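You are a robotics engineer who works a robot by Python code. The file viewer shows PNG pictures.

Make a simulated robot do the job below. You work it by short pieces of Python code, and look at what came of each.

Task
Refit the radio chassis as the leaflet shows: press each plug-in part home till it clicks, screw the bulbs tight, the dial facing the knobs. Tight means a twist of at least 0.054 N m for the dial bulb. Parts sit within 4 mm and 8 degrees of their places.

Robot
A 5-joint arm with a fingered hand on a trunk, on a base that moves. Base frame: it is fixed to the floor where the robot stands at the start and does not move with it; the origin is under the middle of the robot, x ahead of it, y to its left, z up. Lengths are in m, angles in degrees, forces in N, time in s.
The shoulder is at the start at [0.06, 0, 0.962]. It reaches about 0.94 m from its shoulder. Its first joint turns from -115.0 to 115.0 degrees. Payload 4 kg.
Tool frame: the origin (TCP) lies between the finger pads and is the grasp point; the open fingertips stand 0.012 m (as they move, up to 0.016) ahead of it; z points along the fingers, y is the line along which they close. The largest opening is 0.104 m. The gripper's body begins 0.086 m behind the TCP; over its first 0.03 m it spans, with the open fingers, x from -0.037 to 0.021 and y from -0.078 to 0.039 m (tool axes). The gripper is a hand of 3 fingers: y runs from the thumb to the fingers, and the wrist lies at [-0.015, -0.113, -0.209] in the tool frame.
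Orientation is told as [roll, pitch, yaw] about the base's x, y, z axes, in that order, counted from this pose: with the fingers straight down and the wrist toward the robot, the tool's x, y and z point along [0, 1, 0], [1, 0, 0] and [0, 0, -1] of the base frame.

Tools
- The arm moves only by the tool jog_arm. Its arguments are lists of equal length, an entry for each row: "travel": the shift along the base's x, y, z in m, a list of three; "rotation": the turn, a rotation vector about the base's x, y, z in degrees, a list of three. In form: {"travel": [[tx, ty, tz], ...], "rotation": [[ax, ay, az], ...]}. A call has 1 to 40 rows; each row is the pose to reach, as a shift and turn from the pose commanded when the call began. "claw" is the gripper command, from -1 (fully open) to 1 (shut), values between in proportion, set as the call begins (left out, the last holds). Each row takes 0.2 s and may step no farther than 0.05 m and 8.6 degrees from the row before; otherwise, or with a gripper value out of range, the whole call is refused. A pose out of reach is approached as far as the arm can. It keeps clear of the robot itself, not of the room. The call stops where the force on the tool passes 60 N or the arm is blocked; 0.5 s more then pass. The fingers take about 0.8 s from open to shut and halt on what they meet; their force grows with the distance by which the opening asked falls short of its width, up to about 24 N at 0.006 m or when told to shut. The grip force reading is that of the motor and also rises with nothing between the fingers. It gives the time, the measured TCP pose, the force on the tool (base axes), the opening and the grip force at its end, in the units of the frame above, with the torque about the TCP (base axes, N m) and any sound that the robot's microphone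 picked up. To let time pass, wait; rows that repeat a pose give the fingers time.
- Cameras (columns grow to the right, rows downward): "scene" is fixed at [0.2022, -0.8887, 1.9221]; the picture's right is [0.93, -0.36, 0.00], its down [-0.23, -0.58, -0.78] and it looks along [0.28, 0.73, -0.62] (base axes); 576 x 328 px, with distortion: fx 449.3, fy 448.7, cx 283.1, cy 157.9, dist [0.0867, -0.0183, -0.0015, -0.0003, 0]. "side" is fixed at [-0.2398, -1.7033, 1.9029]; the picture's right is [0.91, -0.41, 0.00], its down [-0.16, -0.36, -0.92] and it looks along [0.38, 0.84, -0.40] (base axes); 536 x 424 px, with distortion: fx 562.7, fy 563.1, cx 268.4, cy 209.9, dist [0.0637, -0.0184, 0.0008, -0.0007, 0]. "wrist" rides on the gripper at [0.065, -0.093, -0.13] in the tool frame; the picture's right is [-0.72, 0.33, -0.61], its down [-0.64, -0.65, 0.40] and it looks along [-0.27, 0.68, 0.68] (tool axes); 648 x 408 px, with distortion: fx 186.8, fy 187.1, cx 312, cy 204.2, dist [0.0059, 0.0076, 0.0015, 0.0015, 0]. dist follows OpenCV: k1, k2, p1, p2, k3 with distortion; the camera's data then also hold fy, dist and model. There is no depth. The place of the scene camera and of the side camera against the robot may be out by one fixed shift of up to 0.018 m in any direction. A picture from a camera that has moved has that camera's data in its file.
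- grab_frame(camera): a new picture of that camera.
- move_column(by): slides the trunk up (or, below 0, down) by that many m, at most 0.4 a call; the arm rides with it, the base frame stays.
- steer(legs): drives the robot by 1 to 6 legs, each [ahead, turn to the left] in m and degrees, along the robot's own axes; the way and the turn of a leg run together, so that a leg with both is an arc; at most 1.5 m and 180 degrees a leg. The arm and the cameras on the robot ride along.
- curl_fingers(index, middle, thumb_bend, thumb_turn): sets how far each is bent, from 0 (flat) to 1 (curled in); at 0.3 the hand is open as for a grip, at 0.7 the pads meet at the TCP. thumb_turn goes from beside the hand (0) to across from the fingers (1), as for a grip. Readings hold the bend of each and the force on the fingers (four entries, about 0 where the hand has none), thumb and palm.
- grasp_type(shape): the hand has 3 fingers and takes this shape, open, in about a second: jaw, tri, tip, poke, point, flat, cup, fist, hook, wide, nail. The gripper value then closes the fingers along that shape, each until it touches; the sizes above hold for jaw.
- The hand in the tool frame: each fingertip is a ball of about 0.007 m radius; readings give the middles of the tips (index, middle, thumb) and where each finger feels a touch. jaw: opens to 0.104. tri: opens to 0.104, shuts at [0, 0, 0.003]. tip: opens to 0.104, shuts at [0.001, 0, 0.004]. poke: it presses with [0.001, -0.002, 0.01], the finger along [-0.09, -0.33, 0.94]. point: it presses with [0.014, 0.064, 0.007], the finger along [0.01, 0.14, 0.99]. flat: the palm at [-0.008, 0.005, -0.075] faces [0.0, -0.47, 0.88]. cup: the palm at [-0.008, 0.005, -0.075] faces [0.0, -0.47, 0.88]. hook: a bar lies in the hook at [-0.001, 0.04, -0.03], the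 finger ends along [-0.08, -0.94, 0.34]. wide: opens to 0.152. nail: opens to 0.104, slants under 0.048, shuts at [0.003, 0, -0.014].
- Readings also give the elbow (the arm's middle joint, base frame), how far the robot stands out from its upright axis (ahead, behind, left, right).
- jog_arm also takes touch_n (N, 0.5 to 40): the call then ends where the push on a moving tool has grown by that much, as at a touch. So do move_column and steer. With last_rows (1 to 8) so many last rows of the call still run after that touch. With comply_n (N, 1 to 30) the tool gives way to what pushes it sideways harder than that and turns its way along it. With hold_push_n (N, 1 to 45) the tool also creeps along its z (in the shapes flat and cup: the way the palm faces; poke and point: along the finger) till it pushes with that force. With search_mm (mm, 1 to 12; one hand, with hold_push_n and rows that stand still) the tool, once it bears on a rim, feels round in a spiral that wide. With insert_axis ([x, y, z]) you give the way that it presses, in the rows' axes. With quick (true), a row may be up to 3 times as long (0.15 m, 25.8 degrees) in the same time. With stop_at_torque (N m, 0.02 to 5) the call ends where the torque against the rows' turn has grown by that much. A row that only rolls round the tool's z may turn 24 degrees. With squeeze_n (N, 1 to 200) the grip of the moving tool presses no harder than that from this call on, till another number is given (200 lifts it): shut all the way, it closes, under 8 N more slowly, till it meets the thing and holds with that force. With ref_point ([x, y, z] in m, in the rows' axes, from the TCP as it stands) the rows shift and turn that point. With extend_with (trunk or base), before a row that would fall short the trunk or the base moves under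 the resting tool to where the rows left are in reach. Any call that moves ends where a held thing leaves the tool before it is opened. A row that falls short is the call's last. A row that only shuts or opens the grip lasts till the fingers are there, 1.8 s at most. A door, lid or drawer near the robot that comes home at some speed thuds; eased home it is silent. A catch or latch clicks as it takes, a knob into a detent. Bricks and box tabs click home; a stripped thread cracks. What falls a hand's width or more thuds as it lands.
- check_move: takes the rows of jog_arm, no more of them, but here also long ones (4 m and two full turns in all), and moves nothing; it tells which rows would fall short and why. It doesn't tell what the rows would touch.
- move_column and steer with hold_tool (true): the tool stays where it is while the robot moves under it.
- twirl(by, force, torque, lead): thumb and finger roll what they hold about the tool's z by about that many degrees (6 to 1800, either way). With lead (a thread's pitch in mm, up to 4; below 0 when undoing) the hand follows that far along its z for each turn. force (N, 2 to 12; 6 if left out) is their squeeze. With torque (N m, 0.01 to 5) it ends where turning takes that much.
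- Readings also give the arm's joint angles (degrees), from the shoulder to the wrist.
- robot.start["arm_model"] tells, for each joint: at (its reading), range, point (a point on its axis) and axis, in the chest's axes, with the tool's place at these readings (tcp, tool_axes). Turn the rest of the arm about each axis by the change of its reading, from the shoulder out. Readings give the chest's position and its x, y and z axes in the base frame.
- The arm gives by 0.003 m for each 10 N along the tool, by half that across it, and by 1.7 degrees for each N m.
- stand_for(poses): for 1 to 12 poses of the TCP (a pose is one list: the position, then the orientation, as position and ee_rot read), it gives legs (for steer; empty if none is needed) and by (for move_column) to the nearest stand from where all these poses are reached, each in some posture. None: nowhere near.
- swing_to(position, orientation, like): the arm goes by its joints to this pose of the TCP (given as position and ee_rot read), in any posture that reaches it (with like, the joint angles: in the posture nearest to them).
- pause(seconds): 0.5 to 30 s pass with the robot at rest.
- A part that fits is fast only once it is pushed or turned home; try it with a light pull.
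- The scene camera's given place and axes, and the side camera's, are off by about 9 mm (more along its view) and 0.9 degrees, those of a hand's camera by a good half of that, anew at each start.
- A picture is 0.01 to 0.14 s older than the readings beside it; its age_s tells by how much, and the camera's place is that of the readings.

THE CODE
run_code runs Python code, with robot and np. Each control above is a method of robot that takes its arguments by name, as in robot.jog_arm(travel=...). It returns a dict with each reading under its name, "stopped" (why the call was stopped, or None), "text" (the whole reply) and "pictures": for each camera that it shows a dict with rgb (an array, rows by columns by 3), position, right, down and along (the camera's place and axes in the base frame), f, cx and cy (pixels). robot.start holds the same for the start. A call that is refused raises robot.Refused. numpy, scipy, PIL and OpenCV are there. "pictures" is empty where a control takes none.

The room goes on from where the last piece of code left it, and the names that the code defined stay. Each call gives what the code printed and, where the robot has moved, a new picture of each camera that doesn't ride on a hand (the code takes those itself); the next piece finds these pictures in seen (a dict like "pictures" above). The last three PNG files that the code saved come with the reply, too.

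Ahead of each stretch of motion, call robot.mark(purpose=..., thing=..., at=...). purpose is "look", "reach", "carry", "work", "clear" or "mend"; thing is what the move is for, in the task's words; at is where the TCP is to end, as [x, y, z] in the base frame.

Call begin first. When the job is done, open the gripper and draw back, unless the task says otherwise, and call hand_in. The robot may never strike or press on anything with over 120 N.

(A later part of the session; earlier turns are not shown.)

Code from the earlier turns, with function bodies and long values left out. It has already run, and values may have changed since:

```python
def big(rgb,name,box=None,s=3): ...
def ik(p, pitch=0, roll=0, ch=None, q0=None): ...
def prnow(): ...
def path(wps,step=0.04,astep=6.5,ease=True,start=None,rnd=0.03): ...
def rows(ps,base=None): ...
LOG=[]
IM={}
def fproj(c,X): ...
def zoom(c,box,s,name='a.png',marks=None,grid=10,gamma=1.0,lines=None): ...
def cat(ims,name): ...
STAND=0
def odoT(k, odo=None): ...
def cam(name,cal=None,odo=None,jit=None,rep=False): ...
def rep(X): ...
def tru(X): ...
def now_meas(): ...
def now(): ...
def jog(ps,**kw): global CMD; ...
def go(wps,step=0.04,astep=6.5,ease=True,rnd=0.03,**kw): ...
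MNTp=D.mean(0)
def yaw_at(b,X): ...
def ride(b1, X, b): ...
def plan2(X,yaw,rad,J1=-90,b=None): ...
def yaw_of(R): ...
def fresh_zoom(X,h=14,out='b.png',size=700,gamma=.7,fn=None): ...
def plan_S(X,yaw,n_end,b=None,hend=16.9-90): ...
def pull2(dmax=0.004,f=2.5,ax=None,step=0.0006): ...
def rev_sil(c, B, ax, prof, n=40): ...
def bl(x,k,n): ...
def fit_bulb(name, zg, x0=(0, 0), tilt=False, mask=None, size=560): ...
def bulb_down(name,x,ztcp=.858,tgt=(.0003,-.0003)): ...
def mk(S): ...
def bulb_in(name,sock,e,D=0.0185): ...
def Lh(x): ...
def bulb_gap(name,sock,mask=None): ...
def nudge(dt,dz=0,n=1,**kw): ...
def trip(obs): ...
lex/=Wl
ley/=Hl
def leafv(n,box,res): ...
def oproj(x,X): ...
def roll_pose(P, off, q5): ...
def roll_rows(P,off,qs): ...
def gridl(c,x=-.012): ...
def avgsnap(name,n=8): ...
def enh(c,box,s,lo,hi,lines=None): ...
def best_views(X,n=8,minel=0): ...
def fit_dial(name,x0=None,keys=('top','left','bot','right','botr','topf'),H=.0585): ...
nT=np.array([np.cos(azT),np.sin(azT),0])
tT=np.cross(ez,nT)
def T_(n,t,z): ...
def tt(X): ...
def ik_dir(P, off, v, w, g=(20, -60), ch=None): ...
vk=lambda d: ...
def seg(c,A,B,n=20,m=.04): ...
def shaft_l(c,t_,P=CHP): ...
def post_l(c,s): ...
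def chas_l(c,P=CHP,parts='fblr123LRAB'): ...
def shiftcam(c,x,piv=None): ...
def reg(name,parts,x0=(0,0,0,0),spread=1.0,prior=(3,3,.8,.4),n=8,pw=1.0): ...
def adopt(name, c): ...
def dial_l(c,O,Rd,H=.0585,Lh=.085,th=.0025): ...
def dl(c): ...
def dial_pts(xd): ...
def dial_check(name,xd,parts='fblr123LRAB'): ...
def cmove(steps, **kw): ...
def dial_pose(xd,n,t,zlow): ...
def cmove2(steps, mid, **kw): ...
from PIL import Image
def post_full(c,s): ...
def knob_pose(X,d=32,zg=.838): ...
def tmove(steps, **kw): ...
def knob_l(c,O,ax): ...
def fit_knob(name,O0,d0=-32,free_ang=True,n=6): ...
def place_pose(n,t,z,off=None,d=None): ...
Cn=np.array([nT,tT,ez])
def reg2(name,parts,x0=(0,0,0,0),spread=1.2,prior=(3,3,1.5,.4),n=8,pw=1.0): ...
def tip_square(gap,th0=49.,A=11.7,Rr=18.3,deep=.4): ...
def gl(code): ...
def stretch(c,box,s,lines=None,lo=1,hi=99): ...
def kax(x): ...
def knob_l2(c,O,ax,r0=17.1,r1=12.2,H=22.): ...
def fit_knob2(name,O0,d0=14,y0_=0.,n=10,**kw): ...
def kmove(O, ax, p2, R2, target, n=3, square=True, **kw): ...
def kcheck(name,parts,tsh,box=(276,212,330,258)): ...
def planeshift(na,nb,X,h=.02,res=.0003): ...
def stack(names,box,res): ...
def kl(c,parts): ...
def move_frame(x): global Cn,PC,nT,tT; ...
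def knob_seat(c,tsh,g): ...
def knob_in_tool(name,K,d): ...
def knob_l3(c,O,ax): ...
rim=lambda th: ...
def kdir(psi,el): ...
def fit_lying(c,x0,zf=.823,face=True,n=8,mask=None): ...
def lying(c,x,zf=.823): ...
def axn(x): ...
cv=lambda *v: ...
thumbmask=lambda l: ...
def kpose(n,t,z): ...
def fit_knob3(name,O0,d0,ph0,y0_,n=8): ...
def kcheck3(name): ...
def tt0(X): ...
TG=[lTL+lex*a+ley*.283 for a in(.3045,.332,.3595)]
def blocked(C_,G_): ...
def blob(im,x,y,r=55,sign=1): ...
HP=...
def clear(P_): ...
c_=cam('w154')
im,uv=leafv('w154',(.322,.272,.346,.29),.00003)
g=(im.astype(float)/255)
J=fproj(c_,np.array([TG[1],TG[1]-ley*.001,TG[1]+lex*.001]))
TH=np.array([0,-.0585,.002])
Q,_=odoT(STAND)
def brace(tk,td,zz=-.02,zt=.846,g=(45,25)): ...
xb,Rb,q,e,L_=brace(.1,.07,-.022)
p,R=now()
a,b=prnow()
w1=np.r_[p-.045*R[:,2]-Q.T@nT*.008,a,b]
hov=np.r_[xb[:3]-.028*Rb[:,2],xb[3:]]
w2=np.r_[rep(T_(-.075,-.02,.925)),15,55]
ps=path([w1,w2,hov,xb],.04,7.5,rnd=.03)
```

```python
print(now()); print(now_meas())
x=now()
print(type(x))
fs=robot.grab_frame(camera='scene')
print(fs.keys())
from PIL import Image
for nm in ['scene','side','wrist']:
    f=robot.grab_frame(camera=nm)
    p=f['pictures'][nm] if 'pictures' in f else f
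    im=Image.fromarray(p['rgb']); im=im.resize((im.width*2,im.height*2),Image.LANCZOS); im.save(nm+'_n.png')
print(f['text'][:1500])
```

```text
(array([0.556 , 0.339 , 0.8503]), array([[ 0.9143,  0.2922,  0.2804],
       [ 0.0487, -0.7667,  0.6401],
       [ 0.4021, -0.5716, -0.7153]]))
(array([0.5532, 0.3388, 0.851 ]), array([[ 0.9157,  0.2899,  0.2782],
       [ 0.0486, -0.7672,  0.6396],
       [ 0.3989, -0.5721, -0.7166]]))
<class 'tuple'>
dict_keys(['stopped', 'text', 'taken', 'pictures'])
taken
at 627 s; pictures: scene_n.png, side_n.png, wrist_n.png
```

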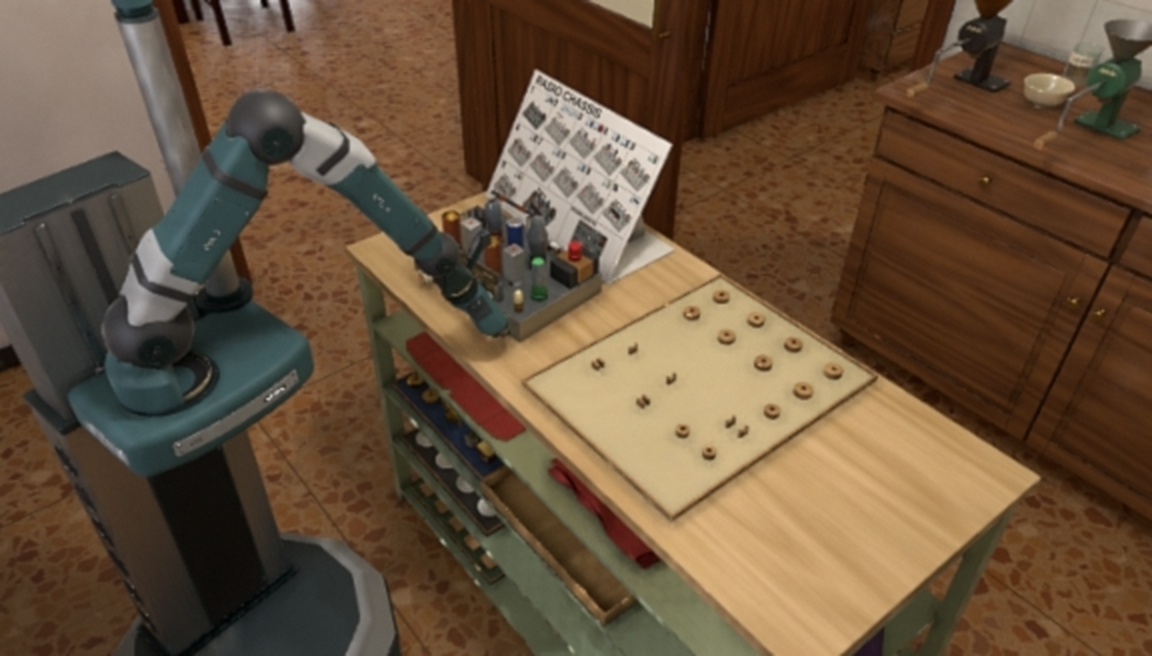

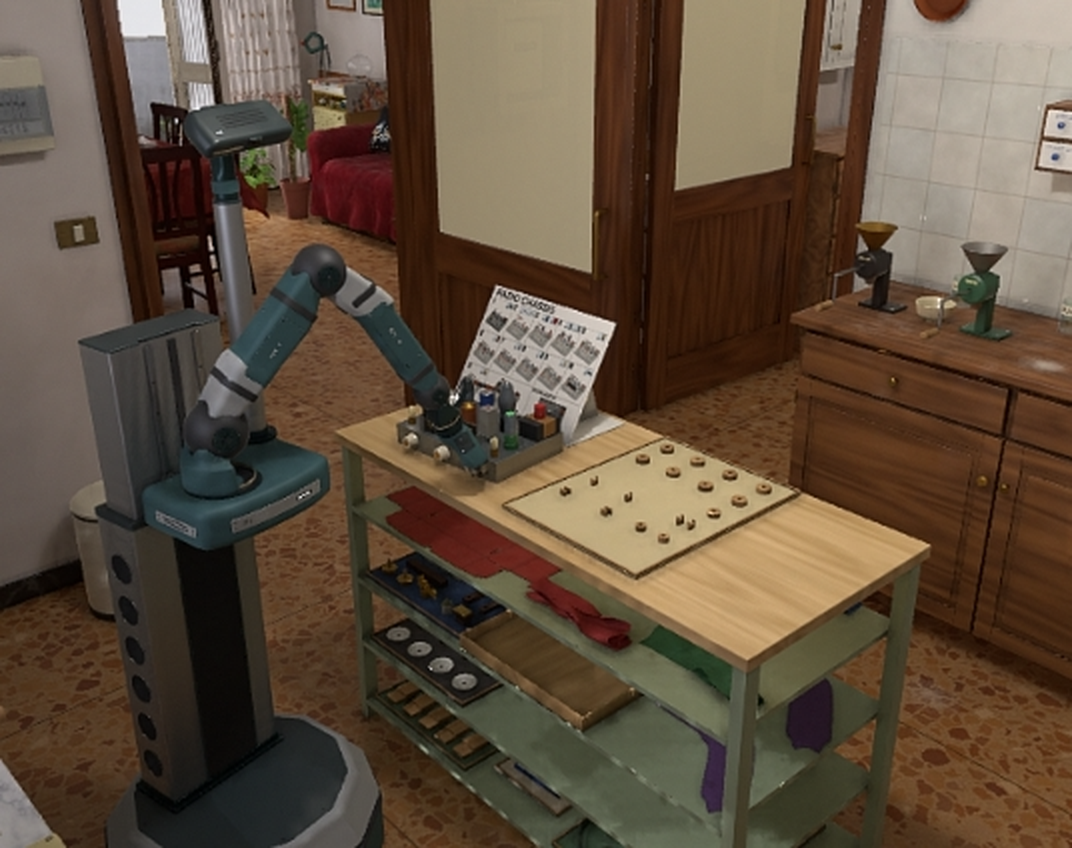

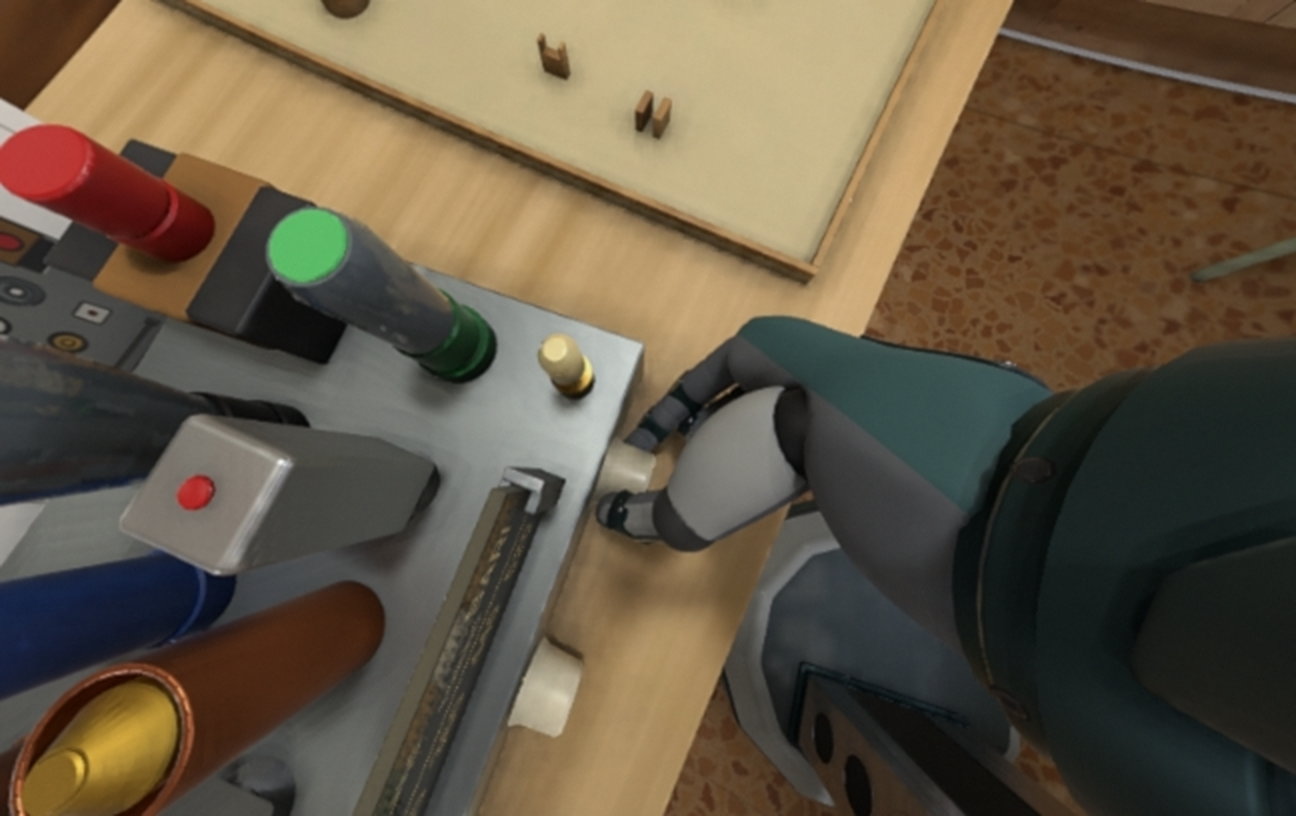

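```python
Q,_=odoT(STAND)
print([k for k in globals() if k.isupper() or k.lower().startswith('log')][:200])
p,R=now()
print('tcp ntz',np.round(tt(tru(p)),4))
xb,Rb,q,e,L_=brace(.1,.07,-.018)
print(np.round(xb,4),np.round(q,1),e,L_)
print(np.round(Rb,3))
print('axes in ntz', np.round([[ (Q@Rb[:,i])@nT,(Q@Rb[:,i])@tT,(Q@Rb[:,i])[2]] for i in range(3)],3))
print(TH)
import dis
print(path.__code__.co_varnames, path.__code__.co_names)
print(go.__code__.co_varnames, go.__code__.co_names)
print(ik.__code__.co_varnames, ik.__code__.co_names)
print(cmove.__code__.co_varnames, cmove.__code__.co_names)
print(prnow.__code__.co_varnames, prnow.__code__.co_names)
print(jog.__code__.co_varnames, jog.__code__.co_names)
```

```text
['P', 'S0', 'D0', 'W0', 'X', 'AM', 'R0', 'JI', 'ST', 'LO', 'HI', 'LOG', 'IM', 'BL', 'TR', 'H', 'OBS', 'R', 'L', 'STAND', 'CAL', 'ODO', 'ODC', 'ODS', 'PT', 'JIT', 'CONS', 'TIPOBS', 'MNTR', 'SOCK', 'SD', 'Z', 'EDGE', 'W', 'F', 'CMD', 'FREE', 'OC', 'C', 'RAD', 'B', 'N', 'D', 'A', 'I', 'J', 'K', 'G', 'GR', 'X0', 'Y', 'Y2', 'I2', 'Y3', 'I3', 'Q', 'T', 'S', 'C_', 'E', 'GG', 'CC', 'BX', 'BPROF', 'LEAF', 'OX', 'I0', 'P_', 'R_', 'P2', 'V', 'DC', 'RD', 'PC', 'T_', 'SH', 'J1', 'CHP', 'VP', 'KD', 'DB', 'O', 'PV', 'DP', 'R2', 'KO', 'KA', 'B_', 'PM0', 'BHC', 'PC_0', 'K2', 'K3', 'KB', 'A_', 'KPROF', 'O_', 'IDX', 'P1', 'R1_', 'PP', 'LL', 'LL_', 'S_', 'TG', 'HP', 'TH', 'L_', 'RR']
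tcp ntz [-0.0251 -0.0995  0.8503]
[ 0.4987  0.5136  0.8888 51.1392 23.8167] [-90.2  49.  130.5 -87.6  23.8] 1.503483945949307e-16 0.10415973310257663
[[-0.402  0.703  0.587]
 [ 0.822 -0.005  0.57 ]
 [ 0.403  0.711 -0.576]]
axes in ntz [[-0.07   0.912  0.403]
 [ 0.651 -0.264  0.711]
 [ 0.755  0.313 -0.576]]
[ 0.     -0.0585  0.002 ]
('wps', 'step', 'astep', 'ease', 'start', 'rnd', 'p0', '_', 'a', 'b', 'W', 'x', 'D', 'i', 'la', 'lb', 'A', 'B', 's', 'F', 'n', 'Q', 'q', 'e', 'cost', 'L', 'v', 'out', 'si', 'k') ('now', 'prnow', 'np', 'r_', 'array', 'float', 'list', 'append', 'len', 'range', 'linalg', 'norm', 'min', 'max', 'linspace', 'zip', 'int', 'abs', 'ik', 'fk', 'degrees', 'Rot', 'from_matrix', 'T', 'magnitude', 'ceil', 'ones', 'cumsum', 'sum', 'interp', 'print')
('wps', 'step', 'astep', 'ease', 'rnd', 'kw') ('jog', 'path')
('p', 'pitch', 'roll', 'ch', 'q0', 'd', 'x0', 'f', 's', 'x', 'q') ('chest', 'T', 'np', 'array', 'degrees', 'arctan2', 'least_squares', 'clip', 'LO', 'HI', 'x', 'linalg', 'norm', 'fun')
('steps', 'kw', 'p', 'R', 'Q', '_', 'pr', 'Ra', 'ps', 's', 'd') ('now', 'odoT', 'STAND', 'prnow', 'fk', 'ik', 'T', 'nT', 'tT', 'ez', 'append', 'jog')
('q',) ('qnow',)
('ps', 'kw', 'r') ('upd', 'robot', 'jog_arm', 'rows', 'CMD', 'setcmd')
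at 627 s; pictures: none, as the robot has not moved
```

```python
for i in [25,37,48,58,67,76,85,95,128,141,142,146,158]:
    print('--',i)
    for j in range(i-2,i+1):
        l=LOG[j]; print(j,l['time_s'],np.round(l['position'],4),l['force'],l['stopped'])
print()
for j in range(225,291):
    l=LOG[j]; print(j,l['time_s'],np.round(tt(tru(np.array(l['position'])))*1000,1),np.round([ (Q@np.array(l['force']))@nT,(Q@np.array(l['force']))@tT,l['force'][2]],1),l['width'],(l['stopped'] or '')[:30])
```

```text
-- 25
23 40.4 [0.7261 0.4727 0.8913] [-0.2, 1.3, 0.9] None
24 41.4 [0.7257 0.473  0.8918] [-1.0, 0.8, 0.1] None
25 42.7 [0.724  0.4753 0.8908] [1.8, -2.3, 1.7] None
-- 37
35 57.9 [0.6836 0.4961 0.9741] [0.0, 0.1, -0.2] None
36 59.8 [0.6769 0.5942 0.9389] [0.3, -0.2, 0.3] None
37 61.6 [0.6774 0.592  0.9277] [-1.6, -1.9, 1.8] stopped in row 6: the force on the tool changed by as much as was asked; the commanded pose now lies on the row's line, as far along as the tool got
-- 48
46 81.6 [1.0464 0.0957 0.9167] [0.0, 0.0, -1.5] None
47 85.9 [0.6413 0.5064 0.9536] [0.0, -0.1, -0.9] None
48 88.5 [0.6437 0.5015 0.9279] [-1.5, 3.3, 1.1] stopped in row 9: the force on the tool changed by as much as was asked; the commanded pose now lies on the row's line, as far along as the tool got
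-- 58
56 104.8 [0.7288 0.3943 0.9417] [-0.1, -1.3, 0.0] stopped in row 9: the force on the tool changed by as much as was asked; the commanded pose now lies on the row's line, as far along as the tool got
57 105.9 [0.7292 0.3942 0.9396] [-2.7, 0.0, 10.6] None
58 108.7 [0.7284 0.3952 0.9344] [-0.4, -1.7, 2.2] stopped in row 3: it sank and bears again, or is held from two sides; the commanded pose is now the measured one
-- 67
65 122.7 [0.6146 0.5594 0.966 ] [0.2, -1.2, 0.3] None
66 125.0 [0.6179 0.5577 0.9475] [-1.0, -0.1, 1.4] stopped in row 9: the force on the tool changed by as much as was asked; the commanded pose now lies on the row's line, as far along as the tool got
67 136.3 [0.6171 0.5582 0.9437] [0.3, -1.2, 1.4] stopped in row 3: it sank and bears again, or is held from two sides; the commanded pose is now the measured one
-- 76
74 150.3 [0.6689 0.446  0.9728] [-0.2, 0.5, -0.3] None
75 151.7 [0.6697 0.4429 0.9583] [0.2, 0.8, 3.3] None
76 153.2 [0.6703 0.4437 0.9517] [-1.3, 1.1, 13.9] None
-- 85
83 167.3 [0.5341 0.5801 0.9517] [0.6, -0.1, 0.0] None
84 168.6 [0.5338 0.5798 0.9359] [-0.8, 0.3, 2.9] None
85 169.9 [0.5349 0.5795 0.9279] [1.0, -2.4, 15.3] None
-- 95
93 186.4 [0.5819 0.4666 0.95  ] [-0.1, -0.1, -0.3] None
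94 187.8 [0.5839 0.4667 0.9368] [-0.1, -1.2, 2.4] None
95 189.2 [0.5844 0.4673 0.9269] [-0.6, -1.4, 10.8] None
-- 128
126 253.3 [0.5618 0.5171 0.9495] [1.0, 0.3, 2.9] stopped in row 5: the force on the tool changed by as much as was asked; the commanded pose now lies on the row's line, as far along as the tool got
127 254.9 [0.5646 0.5171 0.9429] [-0.8, 0.6, 0.0] None
128 256.2 [0.5646 0.5171 0.9373] [-2.9, -2.2, 15.3] None
-- 141
139 274.5 [0.611  0.4035 0.9578] [-0.5, 0.8, -0.9] None
140 275.9 [0.6144 0.4042 0.946 ] [0.4, -0.1, 0.5] None
141 277.2 [0.6138 0.4041 0.9378] [2.3, -0.2, 12.1] None
-- 142
140 275.9 [0.6144 0.4042 0.946 ] [0.4, -0.1, 0.5] None
141 277.2 [0.6138 0.4041 0.9378] [2.3, -0.2, 12.1] None
142 278.2 [0.6131 0.4038 0.9422] [0.3, -0.8, -0.1] None
-- 146
144 280.2 [0.6135 0.4033 0.9412] [-0.5, -0.2, 0.7] None
145 280.9 [0.6129 0.4021 0.9478] [0.2, 0.1, -0.4] None
146 283.1 [0.6139 0.4044 0.9385] [-0.4, 0.2, 3.2] stopped in row 7: the force on the tool changed by as much as was asked; the commanded pose now lies on the row's line, as far along as the tool got
-- 158
156 304.5 [0.638  0.3521 0.9568] [-0.5, -0.5, -0.3] None
157 305.8 [0.6368 0.3521 0.943 ] [-0.5, -0.3, 1.6] None
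158 307.1 [0.6379 0.3514 0.9341] [0.7, -0.8, 11.2] None

225 504.6 [  -5.8 -284.9  843.6] [-0.7 -0.5  1.7] 0.0406 stopped in row 5: the force on
226 505.6 [  -4.  -284.9  842.1] [-0.2 -0.9 -0.4] 0.0315 
227 507.0 [  -2.8 -286.6  840.6] [0.4 0.6 0.5] 0.0317 
228 508.1 [  -2.5 -285.6  839.4] [ 0.2  0.6 -0.5] 0.0248 
229 511.1 [ -58.9 -135.8  850.4] [ 0.6  0.2 -0.2] 0.0249 
230 513.1 [ -44.5 -135.   849.3] [-1.5  0.7 -0.7] 0.0236 stopped in row 7: the force on
231 515.7 [ -34.4 -144.8  863.6] [-2.2  0.   0.9] 0.0232 stopped in row 10: the force o
232 518.3 [-64.4  95.3 849.5] [-0.5 -0.4 -0.6] 0.0233 
233 519.3 [-63.5  95.3 852. ] [ 0.6 -0.2  0.1] 0.0233 
234 520.0 [-61.4  94.5 850.9] [-0.1  0.3 -0.5] 0.0233 
235 521.7 [-52.9  95.6 850.9] [ 0.4 -0.5 -0.1] 0.0233 
236 523.6 [-42.5  95.9 852.5] [-3.   0.9 -0.8] 0.0214 
237 525.3 [-37.6  96.8 851.6] [-11.9   1.6   2.3] 0.0201 
238 526.1 [-38.8  97.7 850.9] [-3.9  2.4 -1.2] 0.0218 
239 527.4 [-41.2  96.9 850.6] [ 1.4  2.  -1.9] 0.0214 
240 528.5 [-43.6  97.1 852.2] [-0.1  0.7 -0.2] 0.0214 
241 530.0 [-38.5  96.6 849. ] [-11.8  -2.    8.9] 0.0219 
242 531.3 [-33.   96.7 847. ] [-11.1  -1.2  13.2] 0.021 
243 532.7 [-33.9  97.9 851.2] [ 0.2 -0.4 -2.2] 0.0212 
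244 533.4 [-33.8  97.8 851.2] [-1.2  0.6 -2.6] 0.0211 
245 534.7 [-33.4  97.9 851.3] [ 0.8 -0.3  0. ] 0.0331 
246 536.9 [-51.4  69.9 886. ] [0.1 1.4 0.2] 0.0331 
247 540.6 [  36.9 -486.3  871.8] [-0.8  0.5 -0.3] 0.0381 
248 542.6 [  61.3 -488.5  840. ] [-0.4  0.6 -0.5] 0.0381 
249 543.2 [  62.7 -484.6  841.8] [ 0.   0.  -0.6] 0.0381 
250 544.9 [  62.7 -484.6  841.7] [ 0.2  0.6 -1.2] 0.0227 
251 548.8 [ -54.2 -131.   848.9] [ 0.1 -0.7 -0.1] 0.0227 
252 550.9 [ -40.2 -132.   847.9] [-1.1  0.5  0.3] 0.0212 stopped in row 7: the force on
253 553.4 [ -31.7 -140.8  862.2] [-3.2 -0.1 -0.5] 0.0204 stopped in row 10: the force o
254 555.5 [-53.1  -1.6 851. ] [-0.1  0.1 -0.5] 0.022 
255 556.2 [-52.7  -0.6 851.1] [0.6 0.1 0. ] 0.022 
256 558.3 [-45.5   1.2 849.4] [ 0.9 -0.1 -0.7] 0.0222 stopped in row 8: the force on
257 560.2 [-32.9   2.  849.1] [-1.1 -1.4 -0.7] 0.0222 
258 562.1 [-29.3   0.4 847.4] [-13.1   0.1  -1.2] 0.0202 
259 562.8 [-31.7   0.6 850.5] [-5.1  0.1 -1.5] 0.0202 
260 564.9 [-32.2   0.8 850.1] [ 0.9  0.2 -0.3] 0.0324 
261 566.3 [-48.1 -24.6 886.3] [-0.  -0.1 -0.9] 0.0324 
262 569.9 [-108.2 -566.2  868.5] [-1.1 -0.3  1. ] 0.0372 
263 572.0 [ -81.1 -572.9  840.3] [-0.  -0.3  0.1] 0.0372 
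264 573.5 [ -81.8 -572.6  840.1] [-0.1  0.3  0.6] 0.02 
265 577.3 [ -48.9 -132.3  851.3] [-0.1  0.3 -0.6] 0.0199 
266 579.5 [ -35.7 -132.3  850.4] [-0.2  0.3 -0.2] 0.0216 stopped in row 7: the force on
267 582.0 [ -25.2 -140.7  863.4] [-3.2  0.6 -0.3] 0.0176 
268 585.3 [ -50.7 -180.7  843.1] [-0.   0.4 -1. ] 0.0153 
269 587.0 [ -50.4 -182.1  834. ] [ 0.3 -0.6  0.5] 0.0153 
270 588.5 [ -50.4 -182.1  834. ] [ 0.1  0.3 -0.3] 0.0429 
271 589.6 [ -63.8 -184.2  832.6] [-0.   0.5 -0.2] 0.0344 
272 591.1 [ -63.8 -184.3  832.5] [-0.5  0.4 -0.1] 0.0217 
273 593.9 [ -50.7 -133.8  850.1] [ 0.3  0.7 -0.5] 0.0219 
274 595.8 [ -36.5 -136.5  860.1] [-0.2  0.2  0.1] 0.0076 stopped in row 7: the held thi
275 597.2 [ -46.1 -148.7  895.9] [0. 0. 0.] 0.0 
276 600.5 [ -44.  -120.9  864.4] [-1.1 -0.3  0. ] 0.0297 
277 602.2 [ -47.6 -119.3  846. ] [-0.4 -0.   0.3] 0.0305 
278 603.1 [ -48.  -113.6  844.6] [ 0.4 -0.4  0.7] 0.0305 
279 604.4 [ -48.2 -113.4  844.6] [ 0.2  0.1 -0.1] 0.023 
280 607.8 [ -41.1 -361.1  860.5] [-0.9  0.5 -0.2] 0.023 
281 609.2 [ -42.2 -360.9  852.7] [0.2 0.2 0.7] 0.0232 stopped in row 5: the force on
282 610.7 [ -42.2 -361.   852.8] [-0.1 -0.2 -0.1] 0.0343 
283 615.1 [ -62.  -373.1  871.2] [-1.1 -0.5 -0.2] 0.0343 
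284 615.8 [ -62.2 -373.1  871.4] [ 0.3  1.  -0.1] 0.0373 
285 617.7 [ -42.3 -368.2  846.2] [-0.9  0.2  0.8] 0.0342 
286 619.1 [ -42.3 -368.   845.7] [-0.4 -0.6  0.5] 0.0287 
287 621.9 [ -57.2 -100.7  850.8] [0.  0.1 0. ] 0.0279 
288 623.0 [-48.6 -99.2 850.3] [ 0.3  0.2 -0.5] 0.0266 
289 624.9 [-38.3 -99.3 850.6] [-0.4 -0.  -0.7] 0.0257 
290 626.8 [-27.8 -98.6 851. ] [-7.1 -0.6 -0.7] 0.0251
at 627 s; pictures: none, as the robot has not moved
```

```python
def consts(f,d=0):
    c=f.__code__ if hasattr(f,'__code__') else f
    out=[]
    for k in c.co_consts:
        if hasattr(k,'co_consts'): out.append(consts(k,d+1))
        else: out.append(k)
    return out
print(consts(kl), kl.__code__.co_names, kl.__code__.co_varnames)
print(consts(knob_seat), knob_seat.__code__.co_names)
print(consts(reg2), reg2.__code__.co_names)
for k in ['SOCK','PT','SH','CHP','VP','KD','DB','BX','BHC','IDX','HP','PV','DP','KO','KA','KPROF','BPROF','PC','Cn','nT','tT']:
    v=globals().get(k)
    s=repr(v)
    print(k, s[:900])
```

```text
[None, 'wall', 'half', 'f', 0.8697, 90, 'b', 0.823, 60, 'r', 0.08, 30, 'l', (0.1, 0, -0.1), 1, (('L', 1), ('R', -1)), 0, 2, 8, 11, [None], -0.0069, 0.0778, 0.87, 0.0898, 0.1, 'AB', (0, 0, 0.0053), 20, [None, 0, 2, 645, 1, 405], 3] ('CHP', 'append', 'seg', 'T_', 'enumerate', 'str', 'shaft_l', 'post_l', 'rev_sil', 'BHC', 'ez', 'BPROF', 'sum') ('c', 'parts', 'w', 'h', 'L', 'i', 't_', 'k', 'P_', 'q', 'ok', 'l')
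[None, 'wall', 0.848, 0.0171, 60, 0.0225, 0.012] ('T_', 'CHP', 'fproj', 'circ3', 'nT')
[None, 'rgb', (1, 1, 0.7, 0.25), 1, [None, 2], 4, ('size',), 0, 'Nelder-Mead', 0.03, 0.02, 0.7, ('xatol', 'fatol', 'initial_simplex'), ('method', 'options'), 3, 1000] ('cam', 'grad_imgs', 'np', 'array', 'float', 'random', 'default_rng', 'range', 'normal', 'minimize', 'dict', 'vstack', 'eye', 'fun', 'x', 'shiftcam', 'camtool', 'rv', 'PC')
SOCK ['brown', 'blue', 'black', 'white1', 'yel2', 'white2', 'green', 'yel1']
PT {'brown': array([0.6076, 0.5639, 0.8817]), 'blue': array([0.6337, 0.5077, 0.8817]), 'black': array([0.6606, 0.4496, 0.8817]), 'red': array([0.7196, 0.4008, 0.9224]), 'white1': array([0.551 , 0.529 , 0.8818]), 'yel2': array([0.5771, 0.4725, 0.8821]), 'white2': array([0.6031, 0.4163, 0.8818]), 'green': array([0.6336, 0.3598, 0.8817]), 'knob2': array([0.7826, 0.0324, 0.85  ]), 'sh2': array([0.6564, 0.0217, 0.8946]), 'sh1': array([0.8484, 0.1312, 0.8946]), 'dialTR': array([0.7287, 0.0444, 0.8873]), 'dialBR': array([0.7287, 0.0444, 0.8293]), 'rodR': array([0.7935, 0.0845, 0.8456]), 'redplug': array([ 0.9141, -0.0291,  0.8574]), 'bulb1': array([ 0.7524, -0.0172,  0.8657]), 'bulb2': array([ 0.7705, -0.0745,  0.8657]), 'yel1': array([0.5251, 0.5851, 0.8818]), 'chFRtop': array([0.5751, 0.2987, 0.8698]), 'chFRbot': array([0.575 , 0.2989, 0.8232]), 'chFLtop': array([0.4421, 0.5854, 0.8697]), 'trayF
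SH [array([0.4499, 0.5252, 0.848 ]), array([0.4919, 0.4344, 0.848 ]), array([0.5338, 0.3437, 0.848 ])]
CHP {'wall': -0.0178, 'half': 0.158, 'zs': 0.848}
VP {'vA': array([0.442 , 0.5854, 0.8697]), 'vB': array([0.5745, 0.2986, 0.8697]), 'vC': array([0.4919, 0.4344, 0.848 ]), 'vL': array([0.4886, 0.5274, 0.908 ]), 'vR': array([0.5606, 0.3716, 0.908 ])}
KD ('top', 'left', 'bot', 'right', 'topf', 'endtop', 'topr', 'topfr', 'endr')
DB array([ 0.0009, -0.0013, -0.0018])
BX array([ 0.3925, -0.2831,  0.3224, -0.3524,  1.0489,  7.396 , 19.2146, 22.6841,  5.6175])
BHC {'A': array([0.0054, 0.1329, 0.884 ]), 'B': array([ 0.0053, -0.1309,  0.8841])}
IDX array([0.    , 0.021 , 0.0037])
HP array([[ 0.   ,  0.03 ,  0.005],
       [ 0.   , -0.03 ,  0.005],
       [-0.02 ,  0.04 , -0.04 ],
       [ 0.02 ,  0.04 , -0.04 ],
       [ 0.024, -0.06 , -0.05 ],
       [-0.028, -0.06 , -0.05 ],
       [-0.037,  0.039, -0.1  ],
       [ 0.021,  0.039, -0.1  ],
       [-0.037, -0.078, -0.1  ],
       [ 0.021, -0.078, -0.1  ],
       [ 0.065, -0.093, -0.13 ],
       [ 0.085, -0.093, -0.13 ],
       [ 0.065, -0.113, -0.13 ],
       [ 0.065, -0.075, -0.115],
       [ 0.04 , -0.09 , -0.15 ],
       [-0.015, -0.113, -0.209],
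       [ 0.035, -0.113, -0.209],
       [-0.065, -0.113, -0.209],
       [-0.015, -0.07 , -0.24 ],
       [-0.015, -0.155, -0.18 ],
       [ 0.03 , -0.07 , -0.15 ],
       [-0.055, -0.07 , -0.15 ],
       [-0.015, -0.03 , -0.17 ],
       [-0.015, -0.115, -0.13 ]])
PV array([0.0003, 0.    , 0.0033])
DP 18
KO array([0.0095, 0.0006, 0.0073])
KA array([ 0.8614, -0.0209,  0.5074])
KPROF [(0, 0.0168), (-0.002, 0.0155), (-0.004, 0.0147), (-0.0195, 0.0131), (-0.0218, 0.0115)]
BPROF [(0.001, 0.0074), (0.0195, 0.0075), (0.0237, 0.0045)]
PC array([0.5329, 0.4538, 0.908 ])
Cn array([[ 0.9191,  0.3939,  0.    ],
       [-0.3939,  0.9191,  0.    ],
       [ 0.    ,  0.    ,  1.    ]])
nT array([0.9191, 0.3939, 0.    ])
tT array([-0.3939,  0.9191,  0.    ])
at 627 s; pictures: none, as the robot has not moved
```

```python
Q,_=odoT(STAND)
def brace2(tk,td,nd=-.007,zt=.847,gap=.004,g=(35,10)):
    A=T_(-.0497,tk,zt);B_=T_(nd,td,.8772);D=B_-A;L_=np.linalg.norm(D)
    v=np.array([.0015,L_,.002]);v/=np.linalg.norm(v)
    th=np.array([-.002,-L_/2+.001,.002])
    x,R,q,e=ik_dir(rep(A),th,v,Q.T@D/L_,g);return x,R,q,e,L_
xb,Rb,q,e,L_=brace2(.1,.105)
print(np.round(xb,4),np.round(q,1),e,L_)
print('axes in ntz', np.round([[ (Q@Rb[:,i])@nT,(Q@Rb[:,i])@tT,(Q@Rb[:,i])[2]] for i in range(3)],3))
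def handpts(w):
    h=w/2+.007
    P={'itip':([0,h+.001,.004],.007),'idip':([.003,h+.017,-.008],.008),'ipip':([.008,.5*h+.041,-.03],.01),'imcp':([.013,.03,-.062],.012),
       'mpip':([-.015,.028,-.022],.01),'mdip':([-.012,0,-.03],.009),'ttip':([-.002,-h+.001,.002],.007),'tip2':([-.002,-h-.015,-.02],.011)}
    for i,hp in enumerate(HP[4:]): P['h%d'%i]=(hp,.005)
    return P
def dbox(x,lo,hi): 
    d=np.maximum(np.maximum(np.array(lo)-x,x-np.array(hi)),0);return np.linalg.norm(d)
def dcyl(x,n,t,r,z1):
    return np.hypot(max(np.hypot(x[0]-n,x[1]-t)-r,0),max(x[2]-z1,0))
def dknob(x,t):
    return np.hypot(max(np.hypot(x[1]-t,x[2]-.848)-.0145,0),max(-.043-x[0],x[0]+.018,0))
def clear(p,R,w):
    out={}
    for k,(c,r) in handpts(w).items():
        x=tt(tru(p+R@np.array(c)))
        ds={'chassis':dbox(x,[-.0178,-.158,.8],[.19,.158,.87]),'dial':dbox(x,[-.003,-.085,.8],[.003,.085,.9285]),
            'postL':dbox(x,[-.0069,.0778,.8],[.0069,.0898,.908]),'postR':dbox(x,[-.0069,-.0898,.8],[.0069,-.0778,.908]),
            'bulbA':dcyl(x,.0054,.1329,.0075,.908),'bulbB':dcyl(x,.0053,-.1309,.0075,.908),
            'rear':dbox(x,[.024,-.15,.8],[.19,.15,.99]),'kL':dknob(x,.1),'kM':dknob(x,0),'kR':dknob(x,-.1),'bench':x[2]-.822}
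        for o,d in ds.items():
            if o not in out or d-r<out[o][0]: out[o]=(d-r,k)
    return out
wfin=L_-.014
print('width',wfin)
print({o:(round(d*1000,1),k) for o,(d,k) in clear(xb[:3],Rb,wfin).items()})
print({o:(round(d*1000,1),k) for o,(d,k) in clear(xb[:3],Rb,wfin+.006).items()})
p,R=now();a,b=prnow()
w1=np.r_[p-.03*R[:,2]-Q.T@nT*.02,a,b]
w2=np.r_[rep(T_(-.09,-.02,.895)),15,50]
hov=np.r_[xb[:3]-.022*Rb[:,2],xb[3:]]
w3=np.r_[xb[:3]-.055*Rb[:,2]-Q.T@tT*.012,xb[3]-2,xb[4]+4]
ps=path([w1,w2,w3,hov])
print(len(ps))
for P_i in ps:
    c=clear(P_i[0],P_i[1],wfin+.004); o=sorted(c.items(),key=lambda kv:kv[1][0])[:3]
    print(np.round(tt(tru(P_i[0]))*1000,0),[(k,round(v[0]*1000),v[1]) for k,v in o])
print(robot.check_move(**rows(ps))['text'] if isinstance(rows(ps),dict) else rows(ps)[0][:2])
```

```text
[ 0.4756  0.5252  0.864  37.2399  4.0693] [-93.5  41.8 132.7 -68.8   4.1] 1.3220980306492953e-15 0.052538842773704145
axes in ntz [[-0.129  0.989  0.068]
 [ 0.795  0.062  0.604]
 [ 0.593  0.132 -0.794]]
width 0.038538842773704146
{'chassis': (np.float64(0.3), 'itip'), 'dial': (np.float64(7.1), 'mpip'), 'postL': (np.float64(3.0), 'mpip'), 'postR': (np.float64(147.8), 'h2'), 'bulbA': (np.float64(10.5), 'idip'), 'bulbB': (np.float64(191.9), 'h2'), 'rear': (np.float64(17.8), 'idip'), 'kL': (np.float64(-0.3), 'ttip'), 'kM': (np.float64(72.4), 'mdip'), 'kR': (np.float64(158.8), 'h1'), 'bench': (np.float64(18.0), 'ttip')}
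{'chassis': (np.float64(2.1), 'itip'), 'dial': (np.float64(7.1), 'mpip'), 'postL': (np.float64(3.0), 'mpip'), 'postR': (np.float64(147.8), 'h2'), 'bulbA': (np.float64(9.8), 'idip'), 'bulbB': (np.float64(191.9), 'h2'), 'rear': (np.float64(15.4), 'idip'), 'kL': (np.float64(2.1), 'ttip'), 'kM': (np.float64(72.4), 'mdip'), 'kR': (np.float64(158.8), 'h1'), 'bench': (np.float64(16.2), 'ttip')}
21
[ -42. -107.  861.] [('kR', 8, 'itip'), ('bench', 12, 'idip'), ('chassis', 16, 'itip')]
[ -60. -104.  872.] [('kR', 12, 'itip'), ('bench', 25, 'itip'), ('chassis', 32, 'itip')]
[-66. -95. 876.] [('kR', 11, 'itip'), ('bench', 30, 'itip'), ('chassis', 35, 'itip')]
[-69. -85. 879.] [('kR', 11, 'itip'), ('bench', 34, 'itip'), ('chassis', 35, 'idip')]
[-73. -75. 882.] [('kR', 12, 'itip'), ('chassis', 34, 'idip'), ('bench', 39, 'itip')]
[-76. -65. 884.] [('kR', 15, 'idip'), ('chassis', 34, 'idip'), ('bench', 43, 'itip')]
[-79. -55. 886.] [('kR', 18, 'idip'), ('chassis', 35, 'idip'), ('postR', 44, 'idip')]
[-82. -45. 889.] [('kR', 26, 'idip'), ('chassis', 37, 'idip'), ('postR', 43, 'ipip')]
[-84. -35. 891.] [('kR', 35, 'idip'), ('chassis', 39, 'idip'), ('postR', 42, 'ipip')]
[-86. -24. 893.] [('chassis', 42, 'idip'), ('postR', 42, 'ipip'), ('dial', 44, 'ipip')]
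[-86. -13. 895.] [('kM', 39, 'itip'), ('dial', 42, 'ipip'), ('chassis', 44, 'idip')]
[-85.  -2. 897.] [('kM', 36, 'itip'), ('dial', 39, 'ipip'), ('chassis', 44, 'itip')]
[-83.   9. 899.] [('kM', 35, 'itip'), ('dial', 36, 'ipip'), ('chassis', 43, 'itip')]
[-80.  21. 900.] [('dial', 33, 'idip'), ('kM', 37, 'itip'), ('chassis', 43, 'itip')]
[-77.  33. 901.] [('dial', 30, 'idip'), ('chassis', 43, 'itip'), ('kM', 43, 'itip')]
[-74.  45. 903.] [('dial', 27, 'idip'), ('chassis', 43, 'itip'), ('postL', 50, 'itip')]
[-70.  57. 904.] [('dial', 25, 'idip'), ('postL', 38, 'itip'), ('chassis', 44, 'itip')]
[-67.  70. 905.] [('dial', 22, 'idip'), ('postL', 29, 'itip'), ('chassis', 44, 'itip')]
[-61.  83. 903.] [('dial', 18, 'idip'), ('postL', 22, 'itip'), ('kL', 41, 'ttip')]
[-51.  94. 891.] [('postL', 12, 'itip'), ('dial', 13, 'idip'), ('kL', 24, 'ttip')]
[-44. 100. 881.] [('postL', 10, 'idip'), ('kL', 14, 'ttip'), ('dial', 15, 'idip')]
every row is in reach
fingertips at the last pose, as now bent (base frame): [[0.48, 0.526, 0.891], [0.436, 0.489, 0.927], [0.453, 0.51, 0.87]]
at 627 s; pictures: scene, side
```

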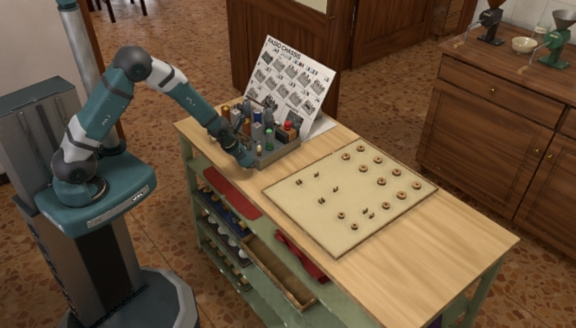

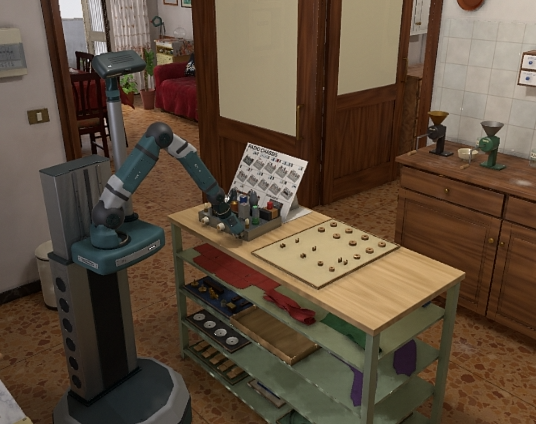

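```python
p,R=now();a,b=prnow()
w1=np.r_[p-.03*R[:,2]-Q.T@nT*.02,a,b]
robot.mark(purpose='clear',thing='knob',at=[float(v) for v in w1[:3]])
avgsnap('k3hold',6)
pu=p-Q.T@nT*.002
ps=[(pu,R),(pu,R)]+path([w1],step=.025,start=None)
r=jog(ps,claw=1-.036/.052)
print(r['text'] if isinstance(r,dict) else r)
avgsnap('k3rel',8)
c=cam('k3rel')
print(c.keys())
big(c['rgb'],'a.png',box=(200,120,440,408),s=4)
```

```text
t 628.3 p [0.5278, 0.3121, 0.8725] e [29.3, 34.8, -71.7] F [1.4, 0.8, 0.2] T [-0.01, -0.02, -0.01] w 0.0369 g 0.0 ff [0.2, 0.1, 0.1, 0.0, 0.0, 0.0] stop None ["joints allow a turn about the tool's z of: [10.0, -10.0]"]
time_s: 628.3
position: [0.5278, 0.3121, 0.8725]
ee_rot: [29.3, 34.8, -71.7]
force: [1.4, 0.8, 0.2]
wrist_torque: [-0.01, -0.02, -0.01]
width: 0.0369
grip_force: 0.0
shape: tip
bend: [0.56, 0.94, 0.55, 1.0]
finger forces: [0.2, 0.1, 0.1, 0.0, 0.0, 0.0]
fingertips: [[0.0002, 0.0251, 0.0045], [-0.0088, -0.0041, -0.0478], [0.0002, -0.0242, 0.0026]]
joint angles: [-67.8, 27.6, 0.0, 121.2, 0.0, 7.5, 93.7]
elbow: [0.2077, 0.2531, 1.3636]
joints allow a turn about the tool's z of: [10.0, -10.0]
trunk travel left (down, up): [-0.594, 0.396]
robot x, y, heading: [-0.0127, 0.2898, -63.4]
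stands out: [0.298, 0.286, 0.508, 0.326]
chest position: [-0.0107, 0.2911, 1.0818]
chest axes: [[0.4498, -0.8931, 0.0], [0.8931, 0.4498, 0.0], [-0.0001, 0.0, 1.0]]
dict_keys(['position', 'right', 'down', 'along', 'f', 'cx', 'cy', 'fy', 'dist', 'model', 'age_s', 'rgb', 'st', 'stand'])
at 628 s; pictures: scene, side, a.png
```

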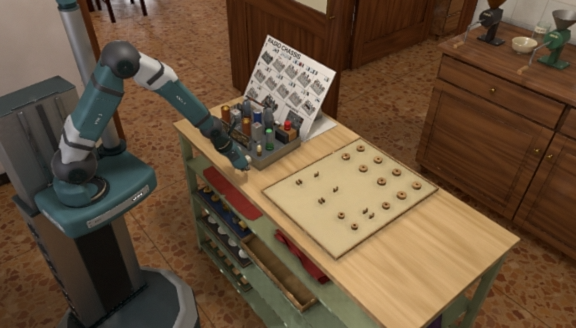

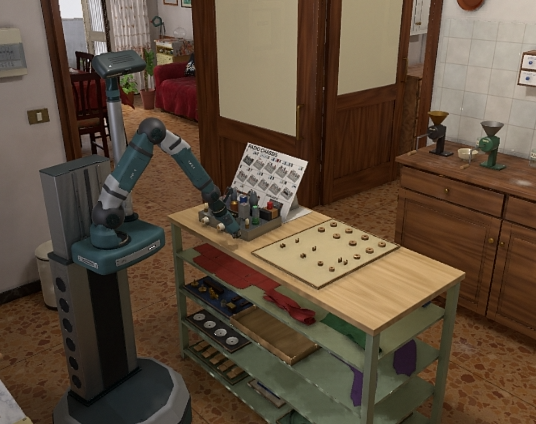

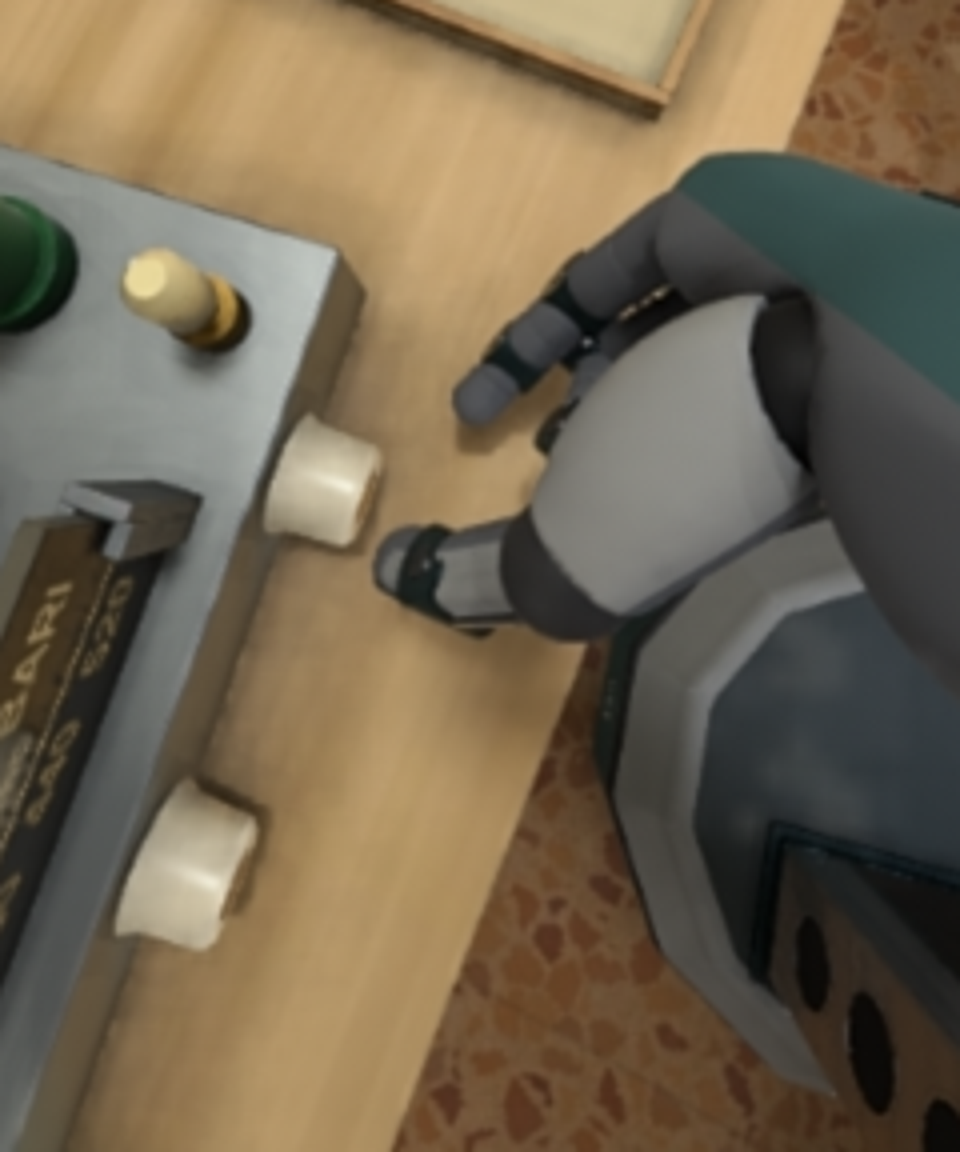

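```python
x,c2,p2,R2_=reg2('k3rel','fbrRB')
print(x)
L1=kl(c2,'fbrRB')
Ls=[]
for tsh in (0,-.1):
    k_=knob_seat(c2,tsh,.002)
    print(type(k_),len(k_))
    Ls+=list(k_)
im1=zoom(c2,(250,205,310,275),14,name='a.png',lines=L1+Ls,grid=0) if False else None
try:
    s1=stretch(c2,(250,205,310,275),12,lines=L1+Ls)
    s2=stretch(c2,(215,300,275,370),12,lines=L1+Ls)
    s3=stretch(c2,(250,205,310,275),12)
    s4=stretch(c2,(215,300,275,370),12)
    cat([s1,s2],'a.png');cat([s3,s4],'b.png')
except Exception as e:
    print('err',e)
print(np.round(tt(c2['position']),4))
```

```text
[ 0.1862 -0.5507 -0.3215 -0.1953]
<class 'list'> 2
<class 'list'> 2
[-0.0687 -0.1164  1.0546]
at 628 s; pictures: a.png, b.png
```

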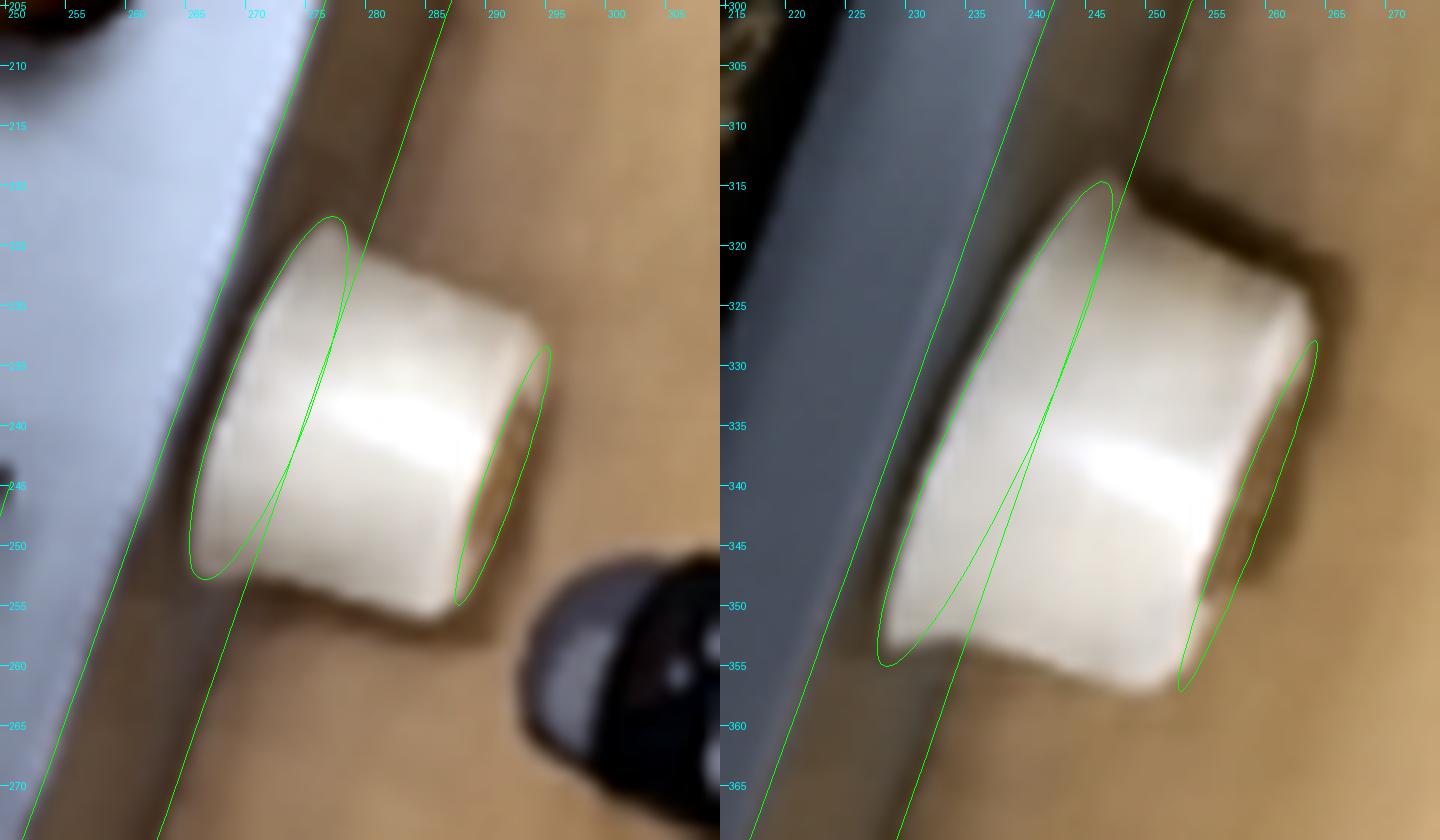

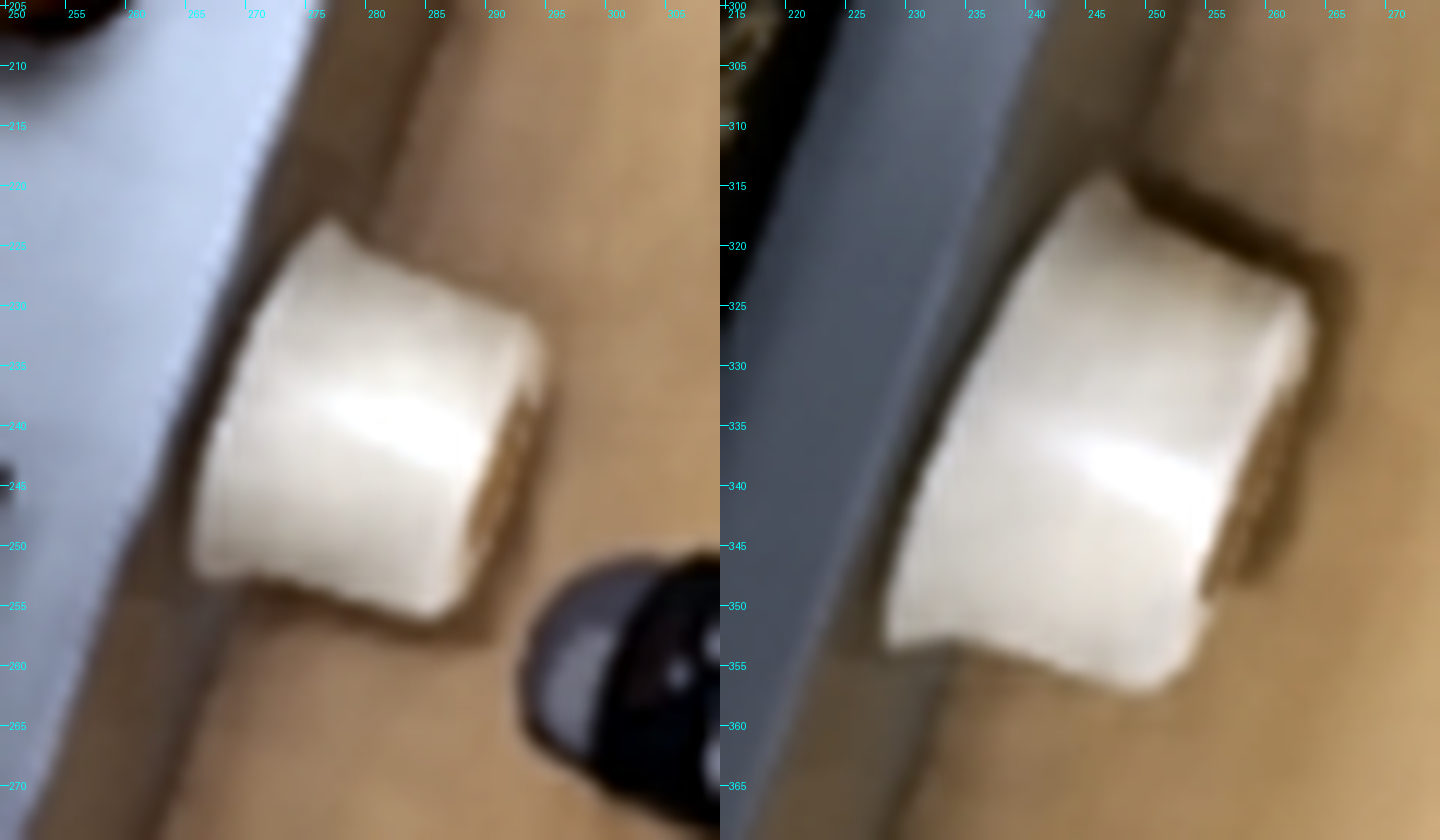

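```python
robot.mark(purpose='reach',thing='knob',at=[float(v) for v in xb[:3]])
w2=np.r_[rep(T_(-.088,-.02,.895)),15,50]
r=go([w2,w3,hov],claw=1-.046/.052,step=.04,astep=7.5)
avgsnap('br0',8)
x,c2,p2,R2_=reg2('br0','fblLA')
print(x)
print('tcp ntz',np.round(tt(p2),4))
for nm,tp in zip('imt',LOG[-1]['fingertips']): print(nm,tp,np.round(tt(p2+R2_@np.array(tp)),4))
L1=kl(c2,'fblLA')+knob_seat(c2,.1,.003)+knob_seat(c2,0,.002)
big(c2['rgb'],'a.png',s=2)
cat([stretch(c2,(200,130,400,330),5,lines=L1)],'b.png')
```

```text
t 632.3 p [0.4647, 0.5182, 0.8823] e [4.5, -37.4, 26.3] F [0.0, -0.4, 0.6] T [0.03, -0.03, 0.01] w 0.0463 g 0.1 ff [0.1, 0.0, 0.0, 0.0, 0.1, 0.0] stop None ["joints allow a turn about the tool's z of: [0.0, 0.0]"]
[ 2.5016 -0.055  -1.7546 -0.6268]
tcp ntz [-0.0421  0.1009  0.8813]
i [0.0003, 0.0295, 0.0042] [-0.0163  0.1034  0.8959]
m [-0.0087, -0.0039, -0.0469] [-0.0722  0.0863  0.9156]
t [0.0008, -0.0313, 0.0027] [-0.0654  0.1002  0.8602]
at 632 s; pictures: scene, side, a.png, b.png
```

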